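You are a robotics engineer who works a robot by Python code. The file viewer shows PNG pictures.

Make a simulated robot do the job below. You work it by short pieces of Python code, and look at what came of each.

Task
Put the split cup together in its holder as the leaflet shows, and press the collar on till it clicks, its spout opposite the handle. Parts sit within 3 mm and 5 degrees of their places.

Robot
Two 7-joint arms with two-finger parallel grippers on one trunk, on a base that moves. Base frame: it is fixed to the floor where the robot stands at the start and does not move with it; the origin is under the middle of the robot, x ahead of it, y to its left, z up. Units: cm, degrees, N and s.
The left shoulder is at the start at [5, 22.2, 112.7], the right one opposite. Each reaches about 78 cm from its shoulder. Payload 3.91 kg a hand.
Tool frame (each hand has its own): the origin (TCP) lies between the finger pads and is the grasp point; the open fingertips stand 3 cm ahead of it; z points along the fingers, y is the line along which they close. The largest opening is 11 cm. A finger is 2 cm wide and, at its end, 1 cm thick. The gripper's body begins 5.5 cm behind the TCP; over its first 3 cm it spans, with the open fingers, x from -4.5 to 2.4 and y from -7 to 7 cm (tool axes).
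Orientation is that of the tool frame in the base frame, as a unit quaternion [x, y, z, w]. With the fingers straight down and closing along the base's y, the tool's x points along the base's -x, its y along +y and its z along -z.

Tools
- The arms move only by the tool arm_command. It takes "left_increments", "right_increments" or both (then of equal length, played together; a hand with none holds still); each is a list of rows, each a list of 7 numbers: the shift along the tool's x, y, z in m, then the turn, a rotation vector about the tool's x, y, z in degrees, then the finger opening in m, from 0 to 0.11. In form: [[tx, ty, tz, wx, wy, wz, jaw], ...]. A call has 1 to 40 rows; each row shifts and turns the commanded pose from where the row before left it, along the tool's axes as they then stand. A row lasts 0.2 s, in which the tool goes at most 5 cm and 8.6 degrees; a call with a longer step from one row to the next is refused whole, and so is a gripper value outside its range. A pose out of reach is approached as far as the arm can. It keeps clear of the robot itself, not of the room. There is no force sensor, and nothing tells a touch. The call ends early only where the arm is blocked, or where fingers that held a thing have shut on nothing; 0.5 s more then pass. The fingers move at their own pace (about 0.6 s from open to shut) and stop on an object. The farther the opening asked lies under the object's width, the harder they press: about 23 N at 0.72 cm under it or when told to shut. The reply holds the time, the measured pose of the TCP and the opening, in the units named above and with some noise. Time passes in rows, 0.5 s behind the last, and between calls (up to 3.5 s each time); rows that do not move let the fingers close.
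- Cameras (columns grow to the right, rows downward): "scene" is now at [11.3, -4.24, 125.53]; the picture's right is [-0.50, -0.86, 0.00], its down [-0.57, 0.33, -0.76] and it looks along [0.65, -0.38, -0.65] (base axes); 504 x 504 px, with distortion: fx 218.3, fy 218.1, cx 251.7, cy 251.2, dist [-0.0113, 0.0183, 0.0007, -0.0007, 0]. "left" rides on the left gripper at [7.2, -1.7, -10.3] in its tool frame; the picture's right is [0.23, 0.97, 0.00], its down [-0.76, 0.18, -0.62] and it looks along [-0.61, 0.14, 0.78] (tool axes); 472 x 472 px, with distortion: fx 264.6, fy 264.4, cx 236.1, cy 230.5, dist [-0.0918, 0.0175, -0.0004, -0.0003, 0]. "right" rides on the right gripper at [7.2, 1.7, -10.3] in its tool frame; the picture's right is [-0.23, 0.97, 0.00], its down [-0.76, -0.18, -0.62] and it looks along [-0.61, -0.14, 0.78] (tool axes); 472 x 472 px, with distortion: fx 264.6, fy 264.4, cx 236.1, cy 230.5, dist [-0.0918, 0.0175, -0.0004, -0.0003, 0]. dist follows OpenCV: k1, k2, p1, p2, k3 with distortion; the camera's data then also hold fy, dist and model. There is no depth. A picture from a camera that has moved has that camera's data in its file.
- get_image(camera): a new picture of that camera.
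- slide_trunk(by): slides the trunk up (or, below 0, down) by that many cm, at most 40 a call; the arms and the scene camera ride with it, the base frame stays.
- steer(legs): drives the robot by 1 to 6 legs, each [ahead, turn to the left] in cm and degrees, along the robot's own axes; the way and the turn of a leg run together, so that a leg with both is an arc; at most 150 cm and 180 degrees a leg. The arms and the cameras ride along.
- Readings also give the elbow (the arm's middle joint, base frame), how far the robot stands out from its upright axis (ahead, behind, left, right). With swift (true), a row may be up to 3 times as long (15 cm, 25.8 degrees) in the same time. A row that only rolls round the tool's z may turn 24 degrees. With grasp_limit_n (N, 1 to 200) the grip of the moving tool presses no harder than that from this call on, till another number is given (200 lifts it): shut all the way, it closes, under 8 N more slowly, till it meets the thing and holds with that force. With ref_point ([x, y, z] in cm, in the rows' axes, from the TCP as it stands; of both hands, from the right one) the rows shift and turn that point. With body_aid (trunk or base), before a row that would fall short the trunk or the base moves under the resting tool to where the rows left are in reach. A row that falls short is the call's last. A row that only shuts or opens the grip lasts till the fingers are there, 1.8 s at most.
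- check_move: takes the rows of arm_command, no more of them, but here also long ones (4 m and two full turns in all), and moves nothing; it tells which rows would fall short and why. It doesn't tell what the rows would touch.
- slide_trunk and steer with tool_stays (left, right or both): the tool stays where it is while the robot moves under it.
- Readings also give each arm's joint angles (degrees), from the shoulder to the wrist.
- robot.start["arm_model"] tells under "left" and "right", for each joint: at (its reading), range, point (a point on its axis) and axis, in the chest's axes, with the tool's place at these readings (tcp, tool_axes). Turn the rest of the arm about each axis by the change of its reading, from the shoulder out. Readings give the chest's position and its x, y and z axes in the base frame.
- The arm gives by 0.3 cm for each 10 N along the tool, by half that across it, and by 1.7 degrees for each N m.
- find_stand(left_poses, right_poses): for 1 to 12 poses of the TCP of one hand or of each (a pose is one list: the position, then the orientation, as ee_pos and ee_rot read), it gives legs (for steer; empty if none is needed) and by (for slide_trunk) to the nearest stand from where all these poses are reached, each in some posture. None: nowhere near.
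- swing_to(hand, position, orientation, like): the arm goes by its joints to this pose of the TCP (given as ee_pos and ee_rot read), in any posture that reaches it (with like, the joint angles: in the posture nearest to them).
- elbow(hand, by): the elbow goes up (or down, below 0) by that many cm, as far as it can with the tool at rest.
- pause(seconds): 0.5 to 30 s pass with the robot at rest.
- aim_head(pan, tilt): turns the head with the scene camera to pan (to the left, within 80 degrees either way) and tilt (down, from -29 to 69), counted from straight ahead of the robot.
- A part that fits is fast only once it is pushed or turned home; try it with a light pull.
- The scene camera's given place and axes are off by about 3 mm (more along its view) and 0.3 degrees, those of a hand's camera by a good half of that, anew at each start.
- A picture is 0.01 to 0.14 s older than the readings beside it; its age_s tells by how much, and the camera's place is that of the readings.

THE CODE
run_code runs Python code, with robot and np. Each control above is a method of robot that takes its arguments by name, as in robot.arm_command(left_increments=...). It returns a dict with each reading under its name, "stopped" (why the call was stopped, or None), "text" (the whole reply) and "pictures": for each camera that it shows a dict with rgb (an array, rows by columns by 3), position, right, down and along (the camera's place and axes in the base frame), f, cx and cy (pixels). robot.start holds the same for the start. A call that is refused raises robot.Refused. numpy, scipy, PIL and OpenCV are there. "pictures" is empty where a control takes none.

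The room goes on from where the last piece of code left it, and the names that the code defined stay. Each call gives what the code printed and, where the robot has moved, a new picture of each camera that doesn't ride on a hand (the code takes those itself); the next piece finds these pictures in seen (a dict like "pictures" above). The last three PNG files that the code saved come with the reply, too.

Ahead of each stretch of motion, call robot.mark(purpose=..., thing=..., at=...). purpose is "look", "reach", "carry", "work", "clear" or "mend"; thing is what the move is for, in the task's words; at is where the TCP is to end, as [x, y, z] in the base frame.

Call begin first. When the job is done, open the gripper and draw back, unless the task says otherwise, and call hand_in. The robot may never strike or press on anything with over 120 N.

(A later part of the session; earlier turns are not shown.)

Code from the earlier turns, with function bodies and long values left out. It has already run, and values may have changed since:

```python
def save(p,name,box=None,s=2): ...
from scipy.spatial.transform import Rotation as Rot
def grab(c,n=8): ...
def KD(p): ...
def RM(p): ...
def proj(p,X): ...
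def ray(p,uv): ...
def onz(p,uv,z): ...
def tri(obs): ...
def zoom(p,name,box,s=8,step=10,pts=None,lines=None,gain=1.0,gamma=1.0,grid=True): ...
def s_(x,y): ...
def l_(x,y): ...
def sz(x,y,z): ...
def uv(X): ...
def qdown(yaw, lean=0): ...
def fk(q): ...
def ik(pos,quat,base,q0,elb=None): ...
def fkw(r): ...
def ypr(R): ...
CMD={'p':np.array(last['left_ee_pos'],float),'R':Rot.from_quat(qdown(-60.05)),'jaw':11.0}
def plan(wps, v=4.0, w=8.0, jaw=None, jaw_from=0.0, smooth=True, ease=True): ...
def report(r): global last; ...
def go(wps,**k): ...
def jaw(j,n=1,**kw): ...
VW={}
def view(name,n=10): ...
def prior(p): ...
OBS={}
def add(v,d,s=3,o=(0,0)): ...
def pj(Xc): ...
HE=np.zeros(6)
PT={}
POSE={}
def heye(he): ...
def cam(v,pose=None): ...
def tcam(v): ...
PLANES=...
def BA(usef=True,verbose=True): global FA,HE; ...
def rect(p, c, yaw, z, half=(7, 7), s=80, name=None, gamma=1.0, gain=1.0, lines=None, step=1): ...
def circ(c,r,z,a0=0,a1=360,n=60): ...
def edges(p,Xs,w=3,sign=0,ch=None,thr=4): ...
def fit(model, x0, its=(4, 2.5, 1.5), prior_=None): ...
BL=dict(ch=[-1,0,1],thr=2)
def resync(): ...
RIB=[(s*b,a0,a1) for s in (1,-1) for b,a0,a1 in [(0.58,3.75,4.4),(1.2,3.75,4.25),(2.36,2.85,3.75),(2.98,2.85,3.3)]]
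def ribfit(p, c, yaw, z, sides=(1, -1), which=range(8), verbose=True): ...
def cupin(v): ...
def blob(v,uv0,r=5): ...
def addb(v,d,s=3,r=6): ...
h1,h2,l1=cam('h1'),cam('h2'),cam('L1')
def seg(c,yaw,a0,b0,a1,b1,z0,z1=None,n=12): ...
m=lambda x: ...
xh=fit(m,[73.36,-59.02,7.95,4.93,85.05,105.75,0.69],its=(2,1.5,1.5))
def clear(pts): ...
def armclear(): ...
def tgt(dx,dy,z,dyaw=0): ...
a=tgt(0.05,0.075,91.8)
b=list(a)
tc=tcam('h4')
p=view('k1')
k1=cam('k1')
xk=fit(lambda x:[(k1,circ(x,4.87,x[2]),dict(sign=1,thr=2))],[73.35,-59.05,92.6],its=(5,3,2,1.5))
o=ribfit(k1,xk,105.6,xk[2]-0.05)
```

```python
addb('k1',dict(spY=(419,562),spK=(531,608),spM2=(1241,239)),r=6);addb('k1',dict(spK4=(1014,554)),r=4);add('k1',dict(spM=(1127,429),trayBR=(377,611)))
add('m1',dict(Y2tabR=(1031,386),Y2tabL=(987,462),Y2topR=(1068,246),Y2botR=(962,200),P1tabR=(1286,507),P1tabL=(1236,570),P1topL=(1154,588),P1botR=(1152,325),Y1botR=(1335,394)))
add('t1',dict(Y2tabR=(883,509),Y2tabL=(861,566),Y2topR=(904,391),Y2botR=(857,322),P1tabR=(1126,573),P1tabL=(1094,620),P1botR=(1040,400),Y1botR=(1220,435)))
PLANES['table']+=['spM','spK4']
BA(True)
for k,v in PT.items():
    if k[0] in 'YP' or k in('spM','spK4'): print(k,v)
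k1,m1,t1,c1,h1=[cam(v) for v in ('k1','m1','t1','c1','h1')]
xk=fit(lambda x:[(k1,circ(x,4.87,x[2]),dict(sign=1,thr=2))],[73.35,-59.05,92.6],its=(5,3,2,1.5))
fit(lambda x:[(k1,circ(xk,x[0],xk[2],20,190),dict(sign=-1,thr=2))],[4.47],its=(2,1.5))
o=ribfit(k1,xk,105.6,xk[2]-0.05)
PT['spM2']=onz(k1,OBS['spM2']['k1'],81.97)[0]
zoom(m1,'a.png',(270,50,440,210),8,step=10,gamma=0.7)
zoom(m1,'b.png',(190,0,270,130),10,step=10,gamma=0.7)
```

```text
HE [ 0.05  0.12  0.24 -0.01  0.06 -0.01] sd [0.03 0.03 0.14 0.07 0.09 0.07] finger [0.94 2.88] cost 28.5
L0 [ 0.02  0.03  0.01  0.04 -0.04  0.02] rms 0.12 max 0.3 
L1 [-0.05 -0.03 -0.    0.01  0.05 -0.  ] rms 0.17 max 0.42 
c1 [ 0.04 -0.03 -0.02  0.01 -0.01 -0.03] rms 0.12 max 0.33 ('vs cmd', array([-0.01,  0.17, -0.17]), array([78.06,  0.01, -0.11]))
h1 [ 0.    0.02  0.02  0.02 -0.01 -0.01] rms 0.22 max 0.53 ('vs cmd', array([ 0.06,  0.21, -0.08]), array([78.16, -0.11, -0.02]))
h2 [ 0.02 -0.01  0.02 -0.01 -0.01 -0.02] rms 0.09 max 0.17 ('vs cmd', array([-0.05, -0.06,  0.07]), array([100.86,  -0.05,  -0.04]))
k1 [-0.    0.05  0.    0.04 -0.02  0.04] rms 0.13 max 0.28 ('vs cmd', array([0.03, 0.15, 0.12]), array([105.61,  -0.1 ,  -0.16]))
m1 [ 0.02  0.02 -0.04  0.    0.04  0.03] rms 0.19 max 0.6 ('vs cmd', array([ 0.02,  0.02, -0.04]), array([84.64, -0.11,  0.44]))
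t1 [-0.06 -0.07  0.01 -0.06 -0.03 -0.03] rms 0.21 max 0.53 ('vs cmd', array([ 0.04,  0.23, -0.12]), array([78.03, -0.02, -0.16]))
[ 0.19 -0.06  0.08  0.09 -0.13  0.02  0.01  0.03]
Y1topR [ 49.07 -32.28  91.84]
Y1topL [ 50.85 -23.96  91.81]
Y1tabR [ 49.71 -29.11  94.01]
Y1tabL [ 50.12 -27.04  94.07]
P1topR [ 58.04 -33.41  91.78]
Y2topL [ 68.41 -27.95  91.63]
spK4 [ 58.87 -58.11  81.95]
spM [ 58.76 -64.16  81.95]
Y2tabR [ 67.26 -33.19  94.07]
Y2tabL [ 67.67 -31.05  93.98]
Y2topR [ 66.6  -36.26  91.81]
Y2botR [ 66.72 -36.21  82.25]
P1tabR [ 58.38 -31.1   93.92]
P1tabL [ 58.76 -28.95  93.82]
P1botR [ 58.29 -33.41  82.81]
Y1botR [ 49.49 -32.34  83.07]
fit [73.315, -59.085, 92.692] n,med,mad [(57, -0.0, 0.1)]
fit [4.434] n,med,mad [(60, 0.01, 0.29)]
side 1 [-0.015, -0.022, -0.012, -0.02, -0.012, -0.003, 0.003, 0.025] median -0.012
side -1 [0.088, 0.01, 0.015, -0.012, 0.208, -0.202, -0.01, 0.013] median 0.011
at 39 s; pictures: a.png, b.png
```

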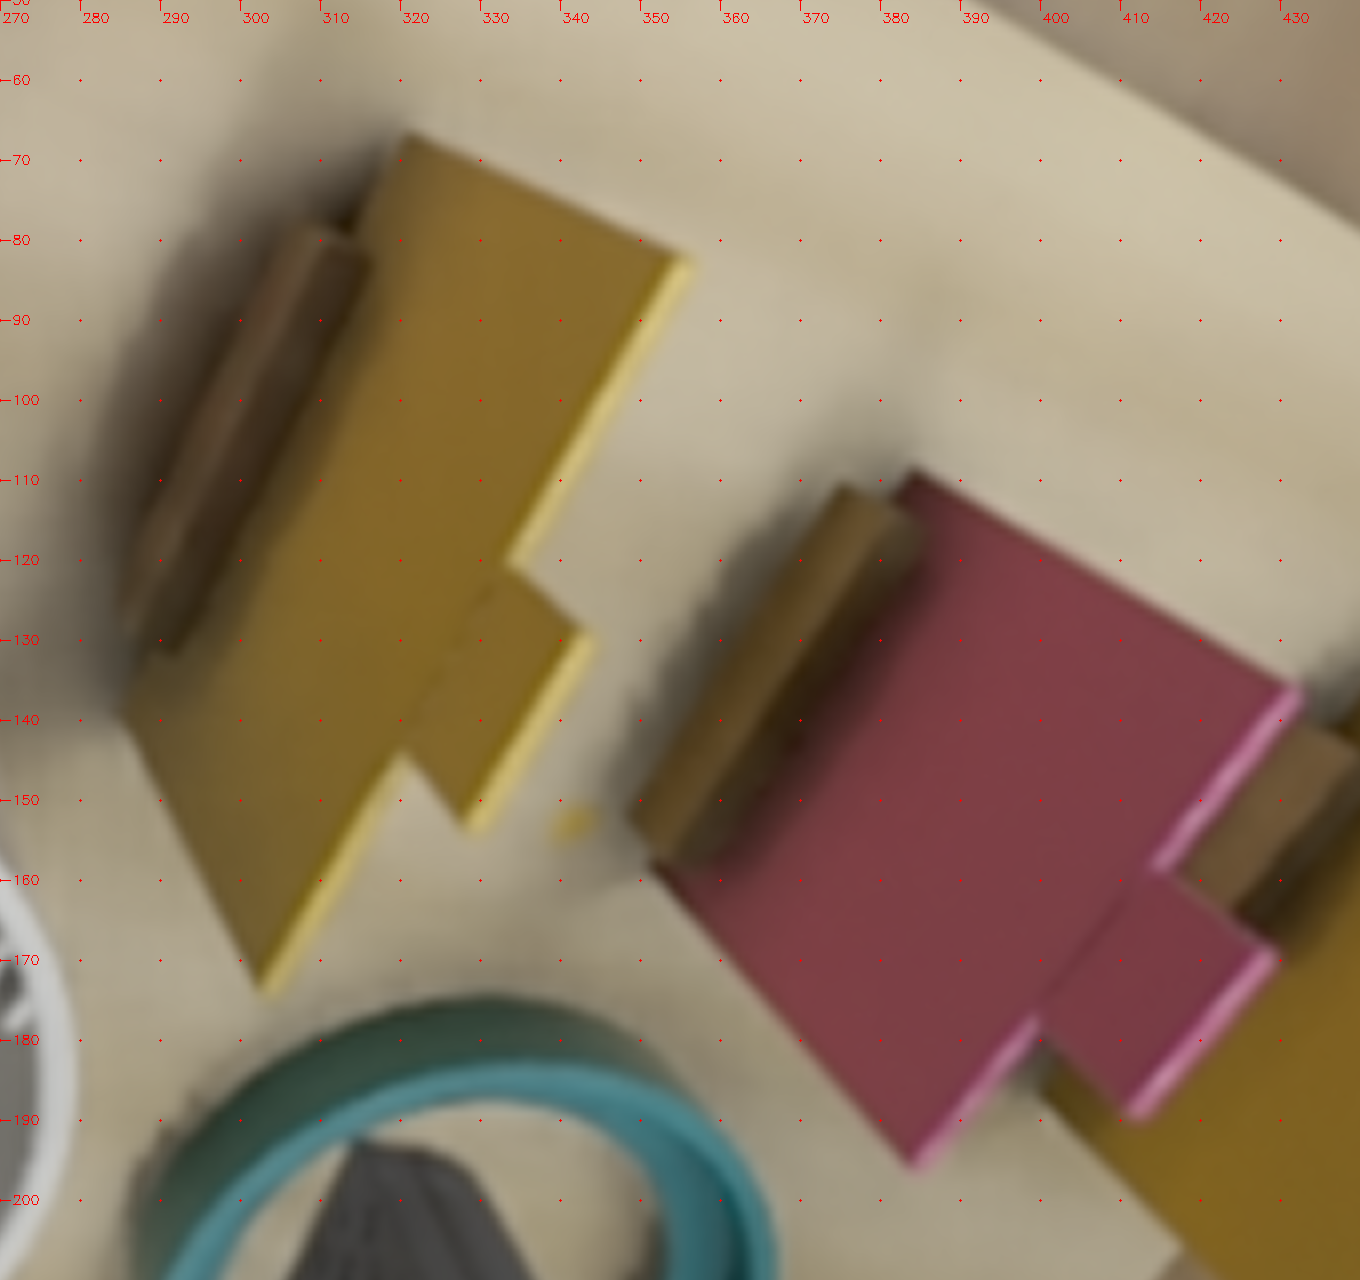

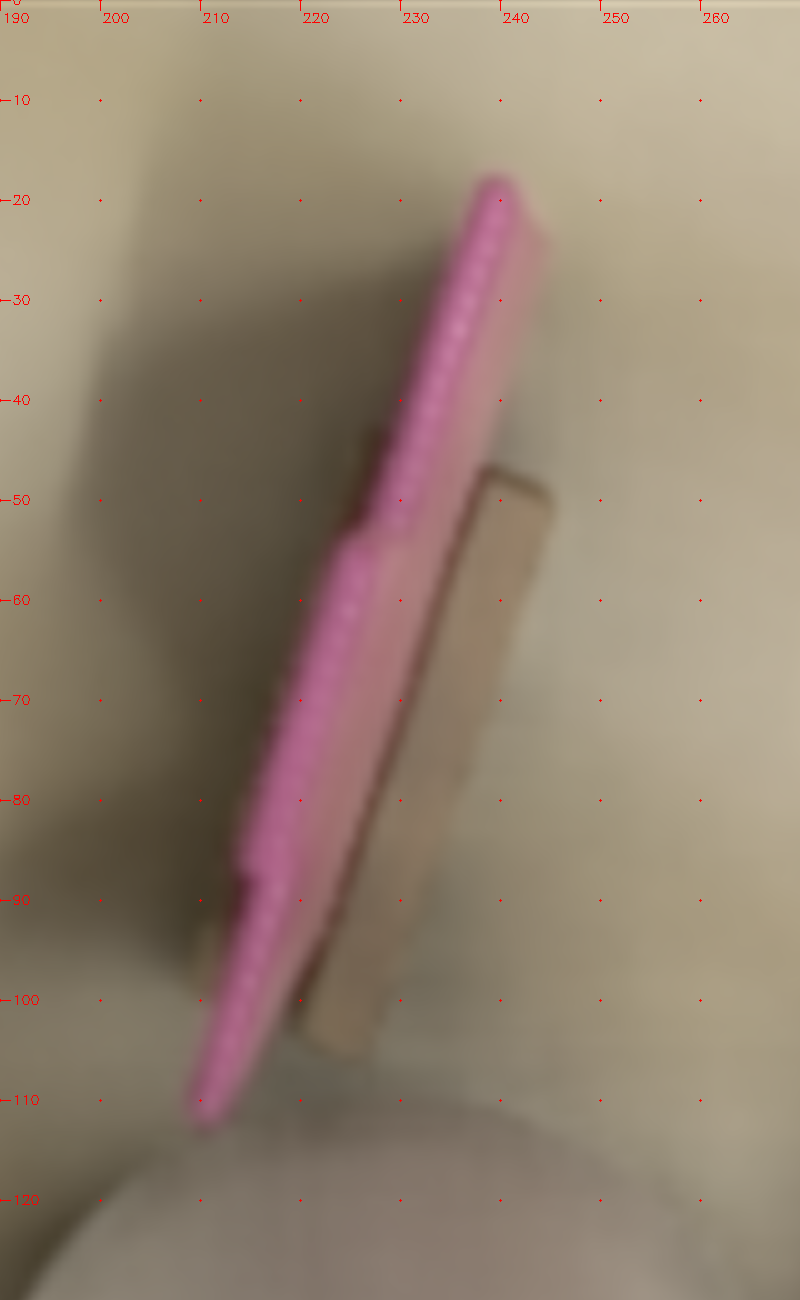

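```python
tc=tcam('c1')
for q in [(121,150.8),(113,154),(105,163),(97,173.2),(90,174),(81,174),(70,186)]:
    d=ray(tc,q)[0];t=(0.94-tc['position'][0])/d[0];print(q,tc['position']+t*d+[0,5.5,0])
CMD['p']=CMD['p']+[0.02,0.08,0.03]
robot.mark(purpose='reach',thing='first yellow divider',at=[67.48,-32.11,95.1])
go([[72,-46,100.3,92],[68.2,-34,100,79],[67.48,-32.11,98.3,77.6]],v=4.2,w=7,jaw=3.0)
p=view('y2a');zoom(p,'a.png',(0,0,472,330),3,step=50)
zoom(p,'b.png',(170,50,290,240),6,step=10,gamma=0.7,lines=[proj(tcam('y2a'),[[4.25,0,6.5],[1.1,0,6.5],[1.1,0,4.3],[-1.1,0,4.3],[-1.1,0,6.5],[-4.25,0,6.5],[-4.25,0,15.5],[4.25,0,15.5],[4.25,0,6.5]])])
```

```text
(121, 150.8) [ 0.94 -0.7   2.97]
(113, 154) [ 0.94 -0.92  2.44]
(105, 163) [ 0.94 -0.9   1.37]
(97, 173.2) [ 0.94 -0.85  0.33]
(90, 174) [ 0.94 -1.08  0.16]
(81, 174) [ 0.94 -1.41  0.02]
(70, 186) [ 0.94 -1.38 -1.01]
t 41.1 stopped None | cmd [ 67.48 -32.11  98.3 ] [77.6  0.   0. ] | meas [ 67.34 -32.1   98.49] [77.5  0.3 -0.2] gap 3.03 
   elbow [ 47.68  -0.23 114.23] q [123.2, 110.9, -114.9, 94.8, -100.6, 97.1, -56.7] chest [3.06, -39.92, 119.73]
y2a cam in cmd tool [  7.09  -1.64 -10.34] in meas tool [  7.12  -1.83 -10.11]
at 41 s; pictures: scene, a.png, b.png
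```

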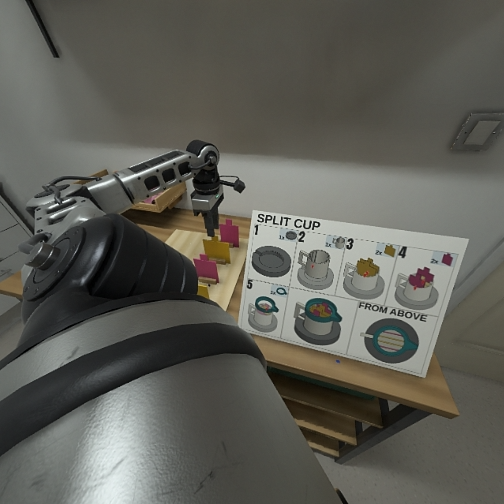

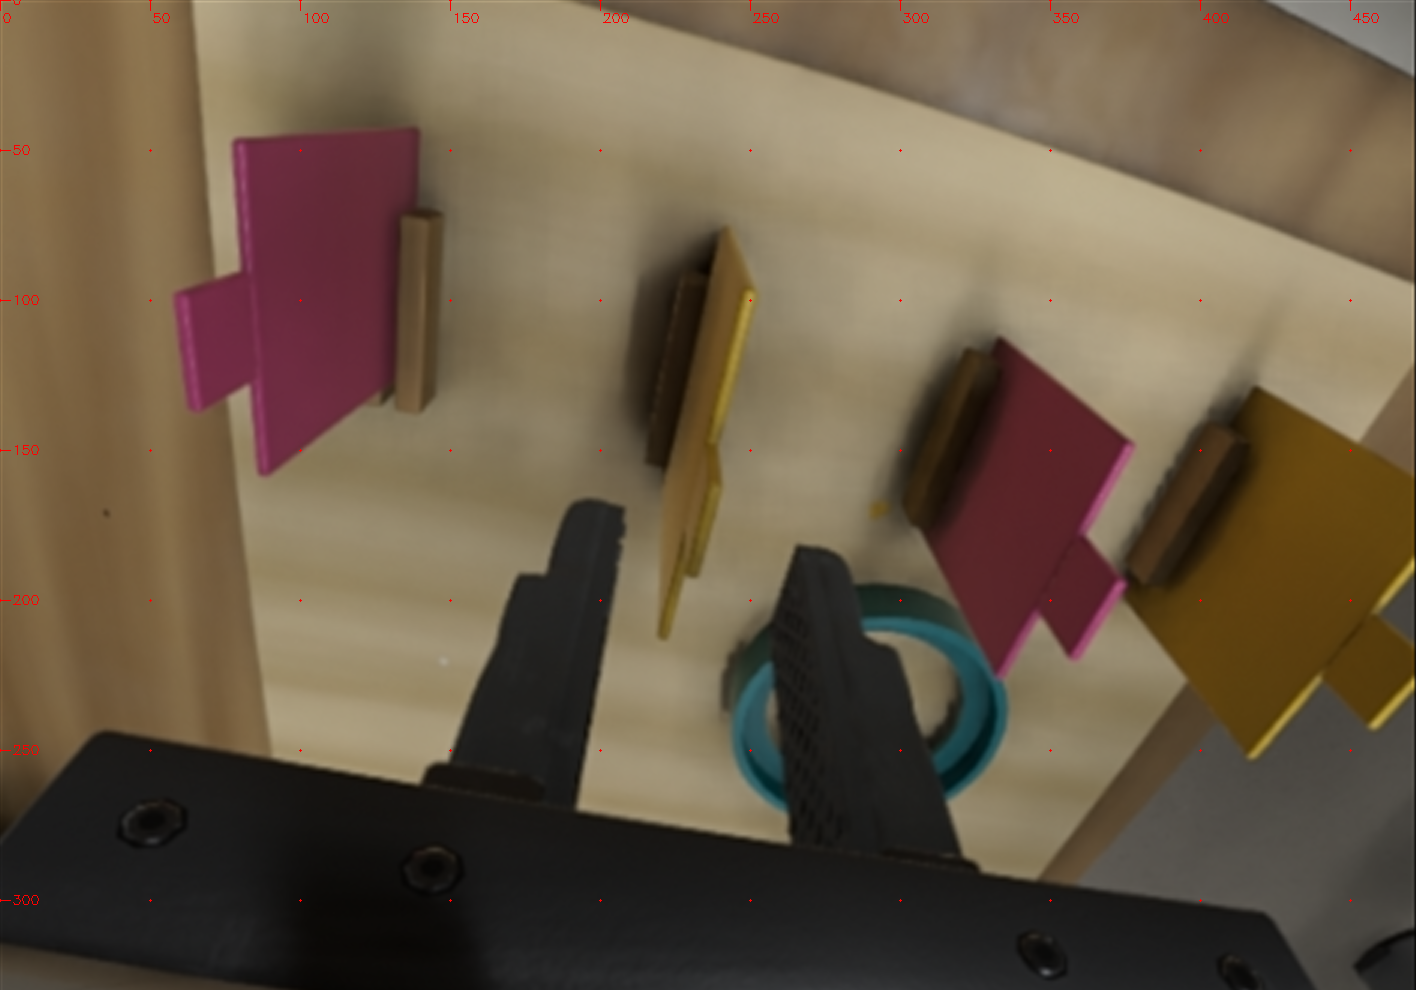

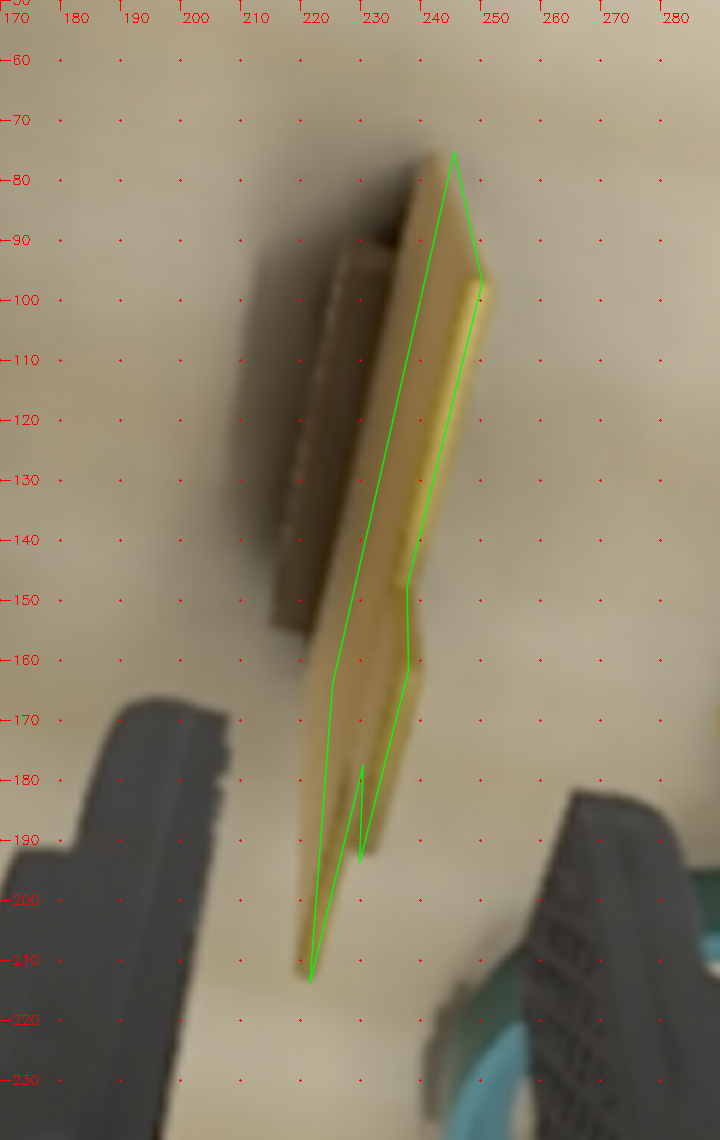

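```python
addb('y2a',dict(spT=(106,513)),r=4)
add('y2a',dict(spY2=(879,510),P1topR=(1131,441),P1tabR=(1124,580),P1tabL=(1074,659),P1botR=(999,336),Y1botR=(1255,386),Y1topL=(1253,759),Y1tabL=(1374,729)))
add('y2a',dict(P2topR=(238,139),P2topL=(265,476),P2tabR=(181,293),P2tabL=(195,411),P2botR=(418,127)))
add('m1',dict(P2topR=(497,175),P2topL=(205,1130),P2tabR=(358,530),P2tabL=(255,880)),10,(190,0))
BA(True,False);print(POSE['y2a'][0],ypr(POSE['y2a'][1]))
for k,v in PT.items():
    if k[0] in 'YP': print(k,v)
go([tgt(0.04,-0.24,95.0)],v=1.8)
jaw(0,n=2)
p=view('y2b')
robot.mark(purpose='carry',thing='first yellow divider',at=[74.17,-58.85,95.8])
go([tgt(0,0,98)],v=1.5)
p=view('y2c')
def dmodel(x,W):
    # x: dx,dy,ztop,yaw,lean,pitch,thick ; local a,b,h(down from the top edge)
    R=Rot.from_euler('zxy',x[3:6],degrees=True);o=np.array(x[:3]);t=x[6]/2;w=W/2
    L=lambda A,B,n=12:R.apply(np.linspace(A,B,n))+o
    return L,w,t
def dlines(p,x,W):
    L,w,t=dmodel(x,W)
    return [proj(p,L(a,b,4)) for a,b in [((-w,-t,9),(w,-t,9)),((w,-t,9),(w,t,9)),((w,t,9),(w,t,0)),((w,t,0),(1.1,t,0)),((w,-t,0),(1.1,-t,0)),((w,-t,0),(w,t,0))]]
x0=[0,0,3.25,0,0,0,0.28]
zoom(VW['y2b'],'a.png',(190,60,290,220),8,step=10,gamma=0.7,lines=dlines(tcam('y2b'),x0,8.5))
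zoom(p,'b.png',(190,60,290,220),8,step=10,gamma=0.7,lines=dlines(tcam('y2c'),x0,8.5))
```

```text
HE [ 0.05  0.12  0.24 -0.02  0.06 -0.01] sd [0.03 0.02 0.14 0.07 0.09 0.07] finger [0.94 2.88] cost 39.1
[ 67.43 -32.06  98.38] [77.56  0.24 -0.15]
Y1topR [ 49.05 -32.28  91.85]
Y1topL [ 50.84 -23.96  91.83]
Y1tabR [ 49.7  -29.12  94.02]
Y1tabL [ 50.12 -27.05  94.06]
P1topR [ 58.01 -33.42  91.79]
Y2topL [ 68.4  -27.95  91.63]
Y2tabR [ 67.25 -33.2   94.06]
Y2tabL [ 67.65 -31.05  93.97]
Y2topR [ 66.59 -36.27  91.81]
Y2botR [ 66.71 -36.21  82.26]
P1tabR [ 58.28 -31.07  93.82]
P1tabL [ 58.78 -28.97  93.85]
P1botR [ 58.28 -33.41  82.83]
Y1botR [ 49.45 -32.33  83.06]
P2topR [ 75.97 -38.91  91.66]
P2topL [ 77.41 -32.31  91.72]
P2tabR [ 76.62 -36.73  93.85]
P2tabL [ 77.09 -34.59  93.89]
t 42.2 stopped None | cmd [ 67.71 -32.2   95.  ] [77.6  0.   0. ] | meas [ 67.68 -32.32  95.06] [77.57  0.25  0.05] gap 3.03 
   elbow [ 48.16  -0.66 114.07] q [121.2, 110.1, -120.0, 93.0, -100.1, 90.0, -56.6] chest [3.06, -39.92, 119.73]
t 42.9 stopped None | cmd [ 67.71 -32.2   95.  ] [77.6  0.   0. ] | meas [ 67.68 -32.32  95.04] [77.57  0.25  0.05] gap 0.22 
   elbow [ 48.16  -0.66 114.07] q [121.2, 110.1, -120.1, 93.0, -100.1, 89.9, -56.6] chest [3.06, -39.92, 119.73]
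y2b cam in cmd tool [  7.26  -1.62 -10.32] in meas tool [  7.18  -1.61 -10.25]
t 44.2 stopped None | cmd [ 67.71 -32.2   98.  ] [77.6  0.   0. ] | meas [ 67.71 -32.23  97.91] [77.57  0.25  0.05] gap 0.22 
   elbow [ 48.29  -0.7  114.47] q [122.9, 110.1, -115.7, 93.8, -100.2, 96.0, -56.7] chest [3.06, -39.93, 119.69]
y2c cam in cmd tool [  7.17  -1.75 -10.33] in meas tool [  7.19  -1.74 -10.39]
at 44 s; pictures: scene, a.png, b.png
```

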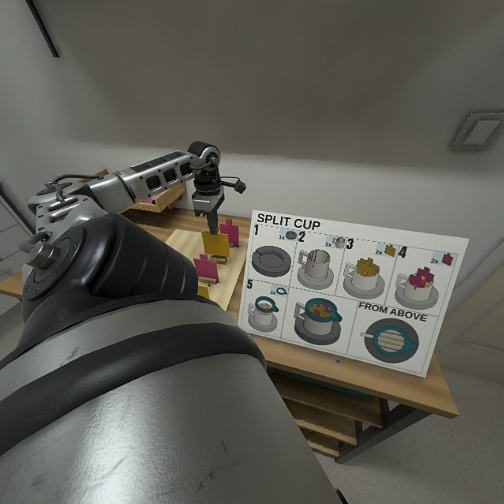

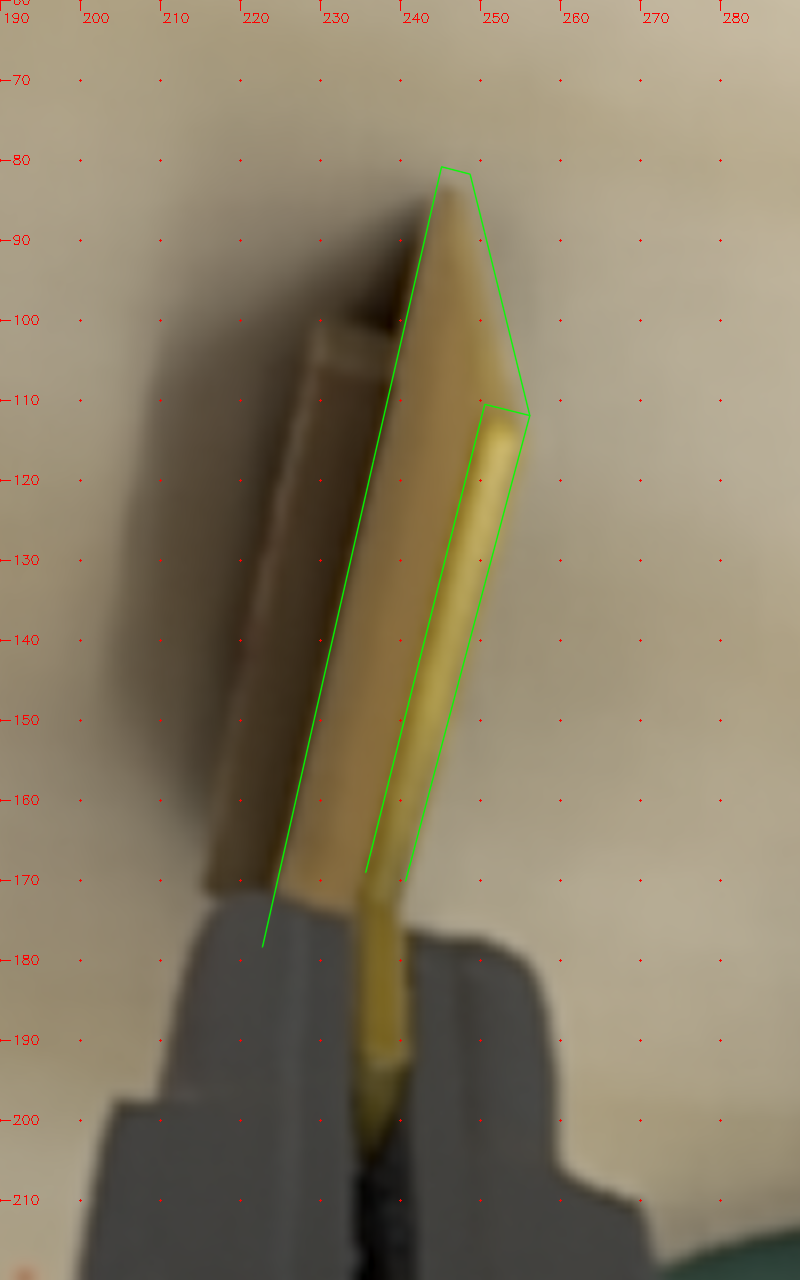

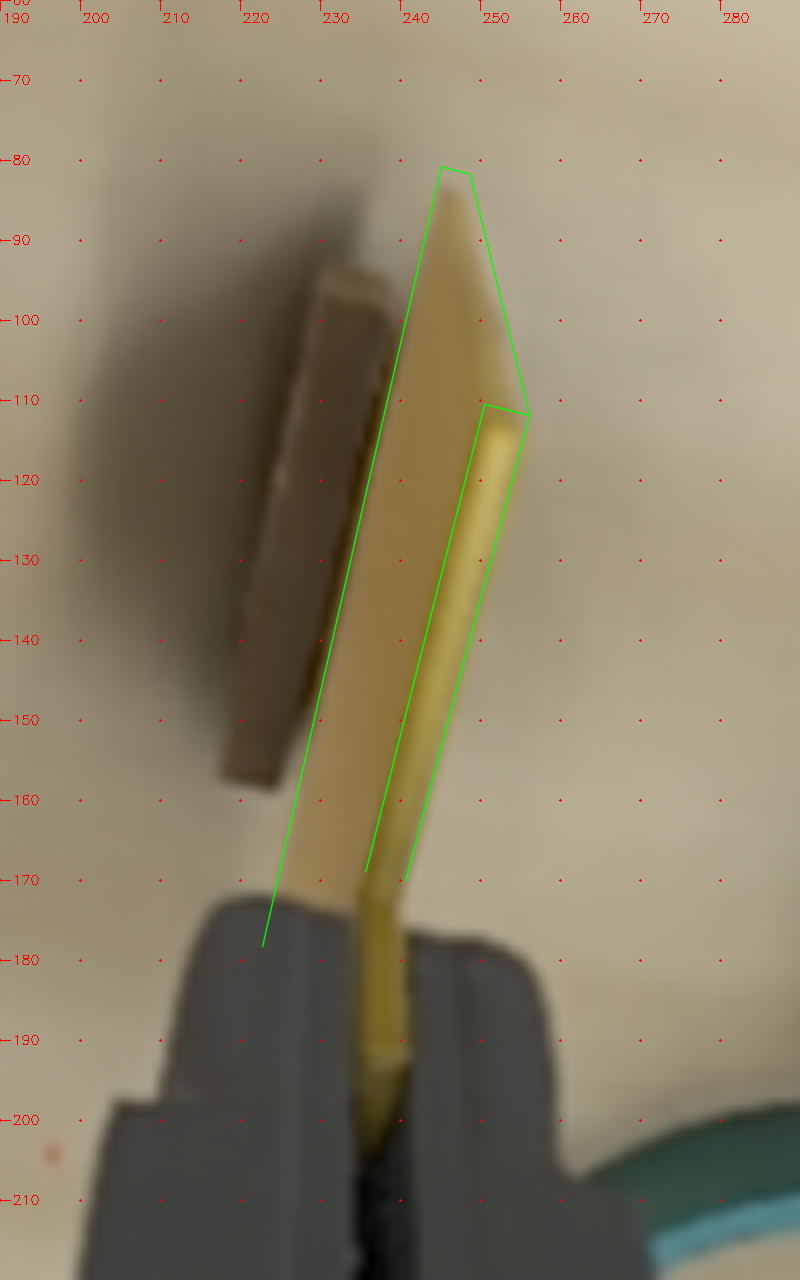

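```python
YK=105.42
aK=np.array([np.cos(np.radians(YK)),np.sin(np.radians(YK))]);bK=np.array([-aK[1],aK[0]])
def kp(a,b,z,yaw=None): return [*(xk[:2]+a*aK+b*bK),z,YK if yaw is None else yaw]
go([[69.5,-39,103.5,86],[72.3,-50,107,100],kp(1.5,-0.885,106.6),kp(-0.055,-0.885,105.6)],v=3.2,w=6)
def locate(v,arcs=((-100,-25),(25,150),(205,260)),show=True):
    # cup pose in the tool frame from rim, holder and table marks
    p=VW[v];t0,R0_=prior(p);pc,Rc=heye(HE)
    def C(x): return cam(v,(t0+x[:3],Rot.from_rotvec(x[3:],degrees=True)*R0_))
    c=C(np.zeros(6));lm={}
    for k in ('spY','spK','spM2','spK4'):
        u=proj(c,PT[k])[0]
        if 8<u[0]<463 and 8<u[1]<240:
            b=blob(v,u,4 if k=='spK4' else 6)
            if np.linalg.norm(b-u)<2.2: lm[k]=b
    def model(x):
        c=C(x)
        return [(c,circ(xk,4.87,xk[2],YK+180+a0,YK+180+a1,30),dict(sign=1,thr=2)) for a0,a1 in arcs]+[(c,circ(HK,7.97,HK[2],YK+100,YK+260,40),BL)]
    def pri(x):
        c=C(x);return np.concatenate([x[:3]/0.3,x[3:]/0.3]+[proj(c,PT[k])[0]-b for k,b in lm.items()])
    x=fit(model,np.zeros(6),its=(4,2,1.5),prior_=pri)
    POSE[v]=(t0+x[:3],Rot.from_rotvec(x[3:],degrees=True)*R0_)
    print('marks',{k:(proj(C(x),PT[k])[0]-b).round(1).tolist() for k,b in lm.items()},'pose',POSE[v][0],ypr(POSE[v][1]),'vs cmd',POSE[v][0]-p['cmd']['p'])
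    return POSE[v]
def incup(v,Xt):
    t,R=POSE[v];Xw=t+R.apply(np.atleast_2d(Xt));d=Xw[:,:2]-xk[:2];return np.c_[d@aK,d@bK,Xw[:,2]-xk[2]]
HK=fit(lambda x:[(k1,circ(x,7.97,x[2],190,380),BL)],[73.35,-59.05,84.9],its=(5,3,2,1.5))
p=view('y2d');locate('y2d')
np.set_printoptions(precision=3)
print(incup('y2d',[[4.2,0,12.25],[-0.055,0,12.25],[-4.31,0,12.25],[-0.055,0,3.25]]))
def riblines(c): return [proj(c,seg(xk,YK,s*a0,b,s*a1,b,xk[2]-0.05,n=2)) for s in (1,-1) for b,a0,a1 in RIB]+[proj(c,circ(xk,4.87,xk[2]))]
zoom(p,'a.png',(165,55,315,205),8,step=10,gamma=0.7)
zoom(p,'b.png',(165,55,315,205),8,step=10,gamma=0.7,lines=riblines(cam('y2d'))+dlines(tcam('y2d'),[-0.055,0,3.25,0,0,0,0.28],8.5))
```

```text
t 46.8 stopped None | cmd [ 74.18 -58.9  105.6 ] [105.42   0.     0.  ] | meas [ 74.07 -58.77 105.74] [105.27   0.25  -0.05] gap 0.22 
   elbow [ 62.3  -22.67 124.37] q [106.7, 52.7, -114.8, 44.3, -74.9, 89.0, -25.3] chest [3.07, -39.92, 119.7]
fit [73.331, -59.103, 84.915] n,med,mad [(60, 0.01, 0.1)]
y2d cam in cmd tool [  7.23  -1.6  -10.35] in meas tool [  7.43  -1.7  -10.18]
fit [0.005, 0.023, -0.092, 0.016, 0.029, -0.004] n,med,mad [(30, 0.0, 0.0), (29, -0.01, 0.11), (28, 0.0, 0.1), (40, -0.01, 0.1)]
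marks {'spY': [-0.1, 0.3], 'spK': [0.0, -0.0], 'spM2': [-0.0, -0.0], 'spK4': [-0.0, 0.1]} pose [ 74.12 -58.89 105.59] [105.27   0.26  -0.08] vs cmd [-0.06  0.01 -0.01]
[[-4.282 -0.837  0.663]
 [-0.027 -0.848  0.644]
 [ 4.228 -0.859  0.624]
 [ 0.014 -0.836  9.644]]
at 47 s; pictures: scene, a.png, b.png
```

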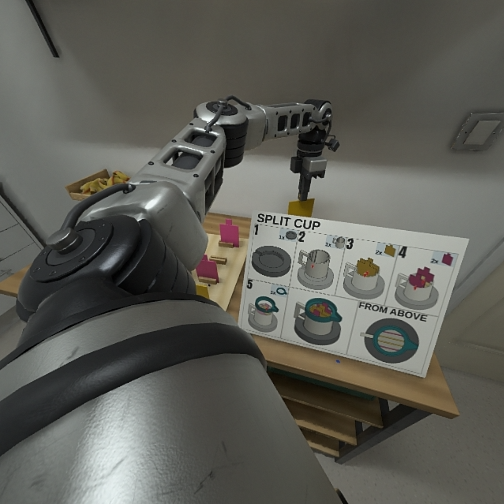

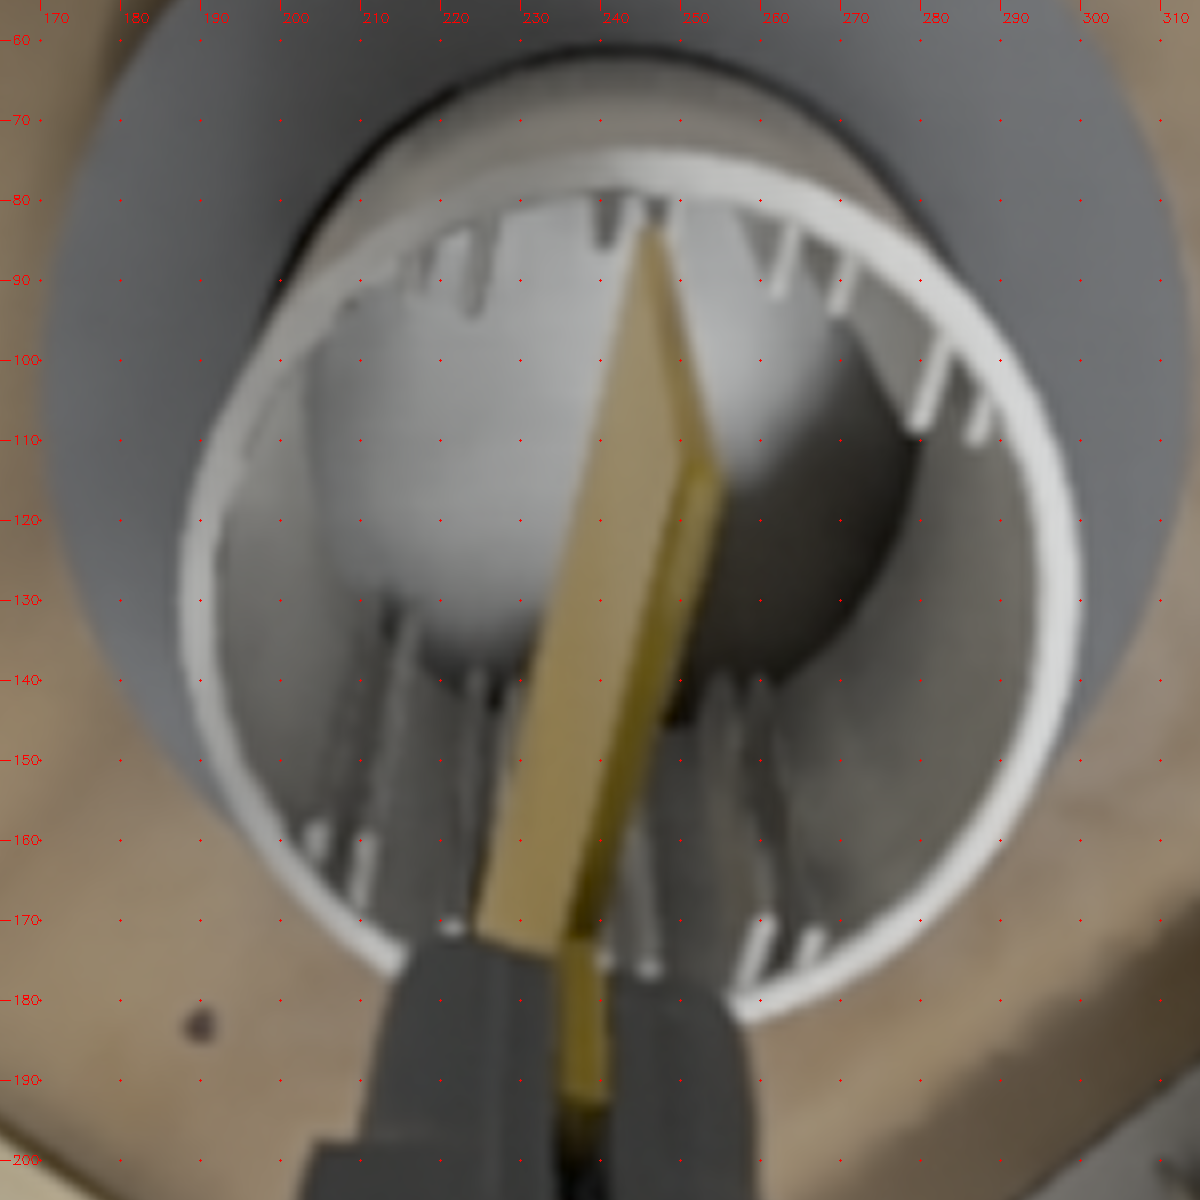

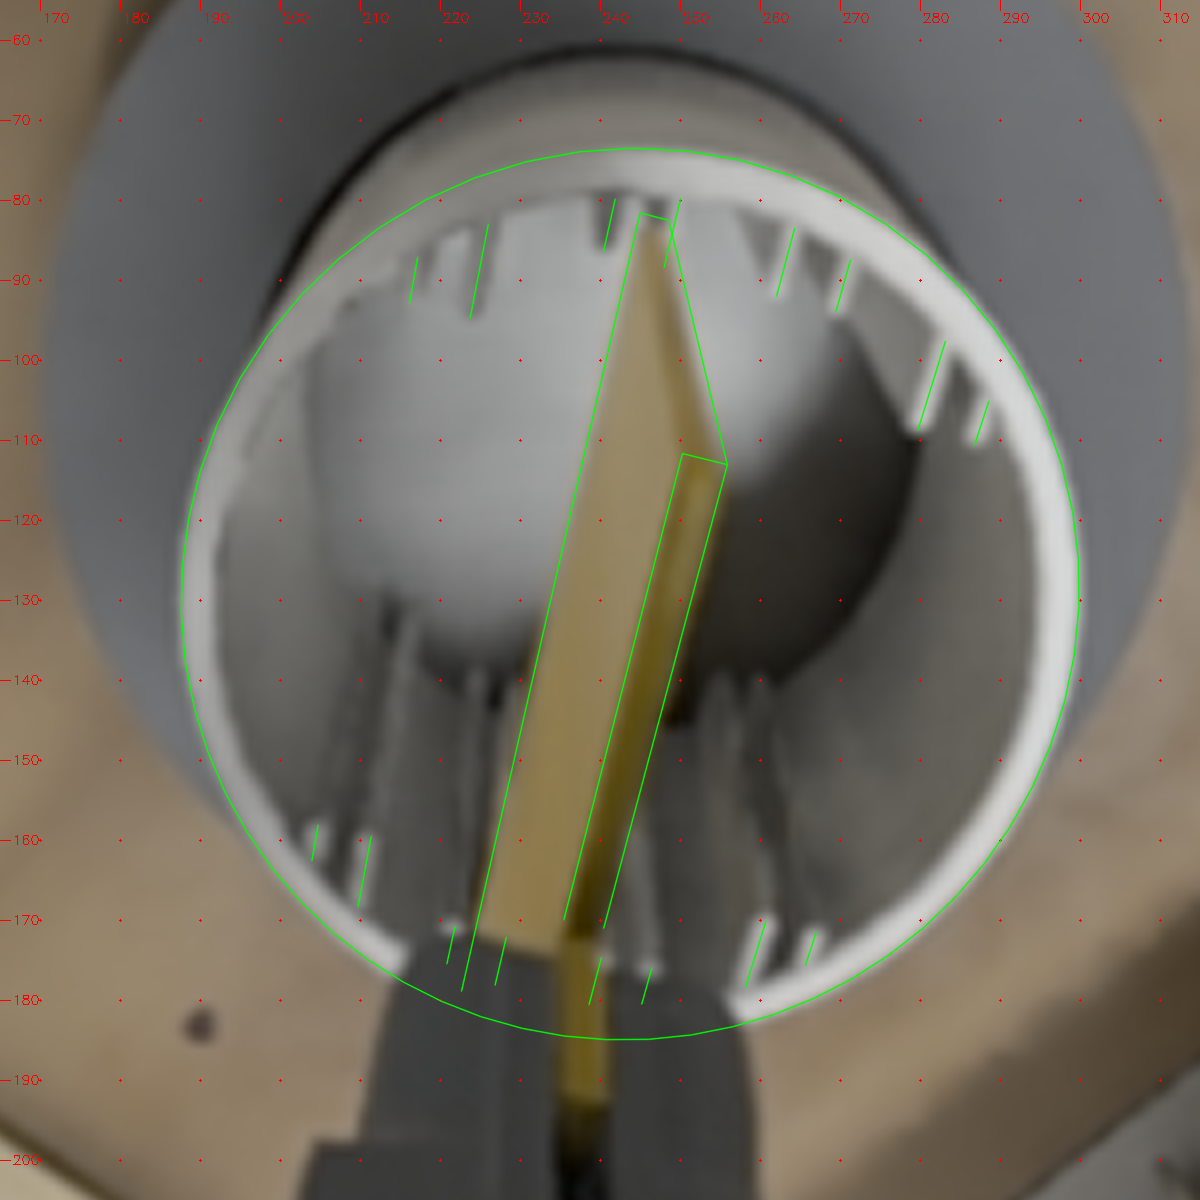

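```python
def dedges(v,x,W,ch):
    p=tcam(v);L,w,t=dmodel(x,W);out=[]
    for nm,a,b in [('bot-',(-min(w,3.2),-t,9),(w-0.4,-t,9)),('side+',(w,t,8),(w,t,0.5)),('top+',(w-0.3,t,0),(1.4,t,0))]:
        Xs=L(a,b,16);q,n,ok=edges(p,Xs,w=2.5,ch=ch,thr=1.5);e=((q-proj(p,Xs))*n).sum(1)
        k=((proj(p,Xs+[0,0.1,0])-proj(p,Xs))*n).sum(1)/0.1
        print(nm,np.where(ok,e/k,np.nan).round(2).tolist())
dedges('y2d',[-0.055,0,3.25,0,0,0,0.24],8.5,[1,0,-1])
a=tgt(0.0,-0.04,105.2,0.25);b=list(a);b[2]=103.8
go([a,b],v=0.5)
p=view('y2e');locate('y2e');print(incup('y2e',[[4.2,0,12.25],[-4.31,0,12.25],[-0.055,0,3.25]]))
dedges('y2e',[-0.055,0,3.25,0,0,0,0.24],8.5,[1,0,-1])
zoom(p,'a.png',(165,55,315,205),8,step=10,gamma=0.7)
```

```text
bot- [-0.05, -0.05, -0.04, -0.03, -0.02, -0.02, -0.04, -0.03, -0.01, -0.0, 0.01, 0.02, 0.01, 0.01, 0.01, 0.02]
side+ [-0.05, -0.06, -0.06, -0.06, -0.06, -0.06, -0.06, -0.06, -0.05, -0.05, -0.05, -0.05, -0.05, -0.04, -0.04, -0.04]
top+ [0.04, 0.04, 0.05, 0.05, 0.04, 0.02, 0.02, 0.02, 0.02, 0.02, 0.02, 0.02, 0.02, 0.01, -0.01, 0.01]
t 48.3 stopped None | cmd [ 74.221 -58.892 103.8  ] [105.67   0.     0.  ] | meas [ 74.09 -59.   103.85] [105.687   0.343  -0.116] gap 0.22 
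   elbow [ 62.333 -22.701 123.45 ] q [104.6, 53.1, -114.6, 45.0, -74.8, 86.8, -24.5] chest [3.06, -39.93, 119.7]
y2e cam in cmd tool [  7.311  -1.521 -10.19 ] in meas tool [  7.303  -1.695 -10.093]
fit [0.031, 0.111, -0.001, 0.031, -0.023, -0.022] n,med,mad [(30, -0.01, 0.09), (27, 0.01, 0.08), (27, 0.01, 0.1), (40, -0.0, 0.1)]
marks {'spY': [-0.0, 0.2], 'spK': [0.0, -0.0], 'spM2': [-0.0, 0.1], 'spK4': [0.1, 0.2]} pose [ 74.141 -58.936 103.798] [105.741   0.317  -0.186] vs cmd [-0.079 -0.045 -0.002]
[[-4.344 -0.9   -1.121]
 [ 4.165 -0.852 -1.168]
 [-0.04  -0.847  7.855]]
bot- [-0.04, -0.05, -0.04, -0.03, -0.02, -0.03, -0.03, -0.0, -0.0, -0.0, 0.01, 0.02, 0.01, 0.02, 0.02, -0.02]
side+ [-0.02, -0.02, -0.02, -0.04, -0.05, -0.05, -0.04, -0.06, -0.05, -0.05, -0.05, -0.05, -0.06, -0.05, -0.05, -0.05]
top+ [0.02, 0.04, 0.04, 0.05, 0.04, 0.03, 0.04, 0.04, 0.03, 0.03, 0.03, 0.02, 0.02, 0.01, 0.01, 0.02]
at 48 s; pictures: scene, a.png
```

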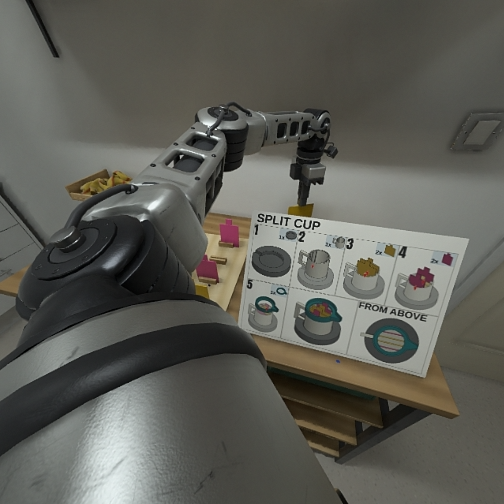

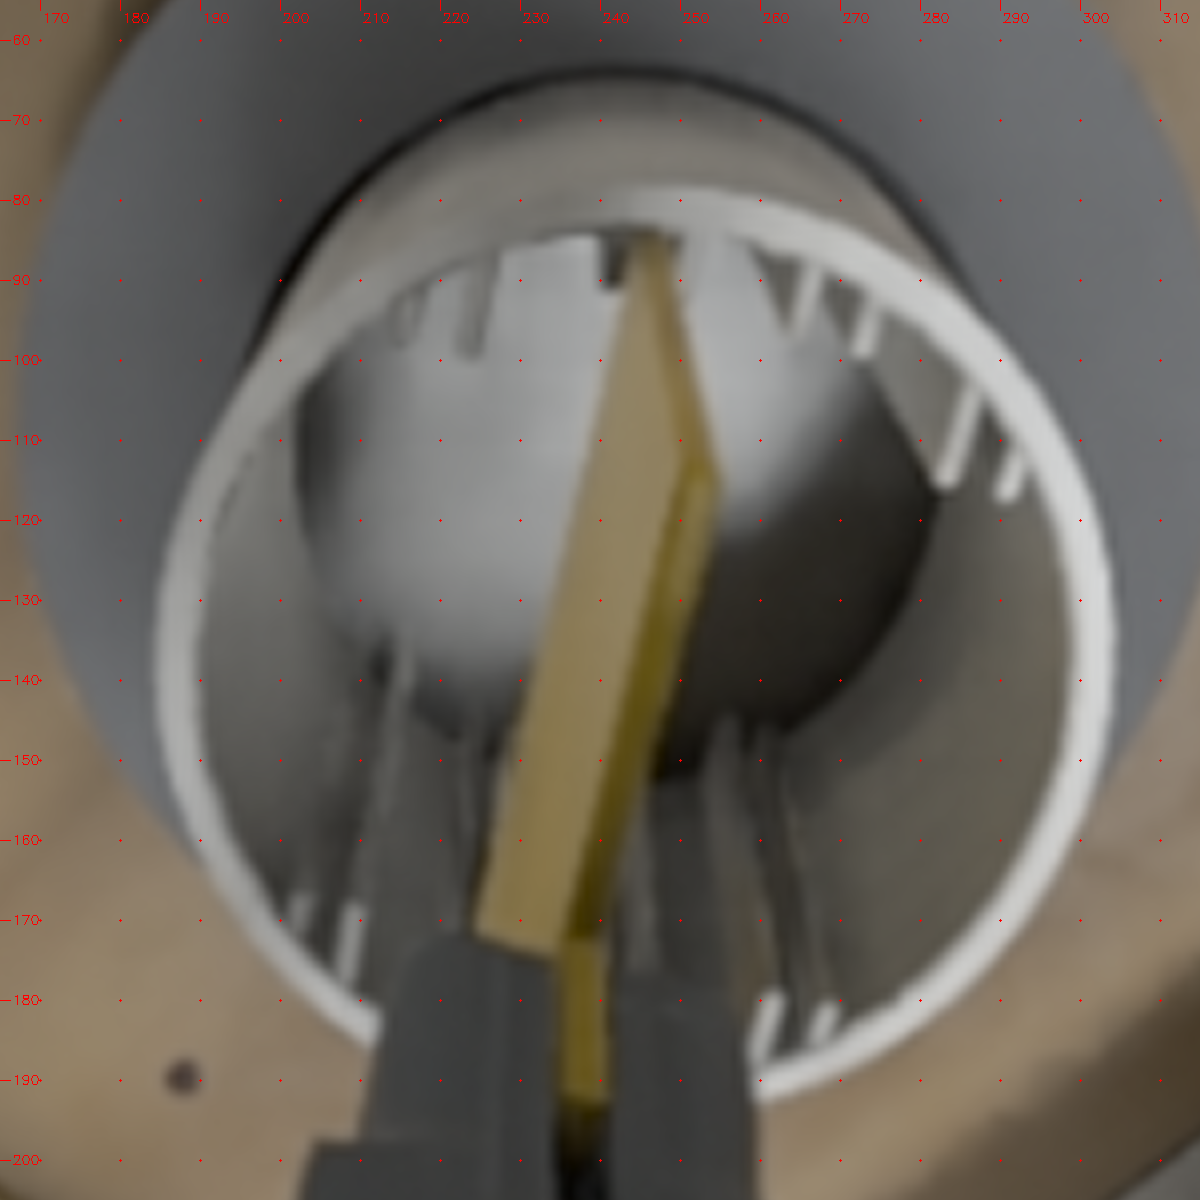

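```python
a=tgt(-0.04,-0.01,96.6);b=list(a);b[2]=95.75
go([a,b],v=1.4)
p=view('y2f');locate('y2f',arcs=((-90,-25),(25,110)));print(incup('y2f',[[4.2,0,12.25],[-4.31,0,12.25],[-0.055,0,3.25]]),armclear())
zoom(p,'a.png',(130,55,350,255),6,step=10,gamma=0.7,lines=dlines(tcam('y2f'),[-0.055,0,3.25,0,0,0,0.28],8.5)[3:])
```

```text
t 50.1 stopped None | cmd [ 74.22  -58.851  95.75 ] [105.67   0.     0.  ] | meas [ 74.19 -58.96  95.82] [105.847   0.343  -0.116] gap 0.22 
   elbow [ 62.293 -23.241 120.67 ] q [95.4, 52.4, -116.8, 44.1, -71.1, 76.7, -25.4] chest [3.05, -39.93, 119.72]
y2f cam in cmd tool [  7.327  -1.684 -10.44 ] in meas tool [  7.297  -1.741 -10.323]
fit [-0.016, 0.129, -0.016, 0.069, -0.018, -0.014] n,med,mad [(30, 0.01, 0.09), (23, -0.02, 0.11), (40, 0.02, 0.11)]
marks {'spY': [0.0, 0.0], 'spK': [0.1, -0.3], 'spK4': [-0.1, -0.0]} pose [ 74.174 -58.857  95.816] [105.785   0.236  -0.113] vs cmd [-0.046 -0.006  0.066]
[[-4.259 -0.94  -9.108]
 [ 4.251 -0.886 -9.143]
 [ 0.033 -0.895 -0.126]] [13.646 11.497 11.684]
at 50 s; pictures: scene, a.png
```

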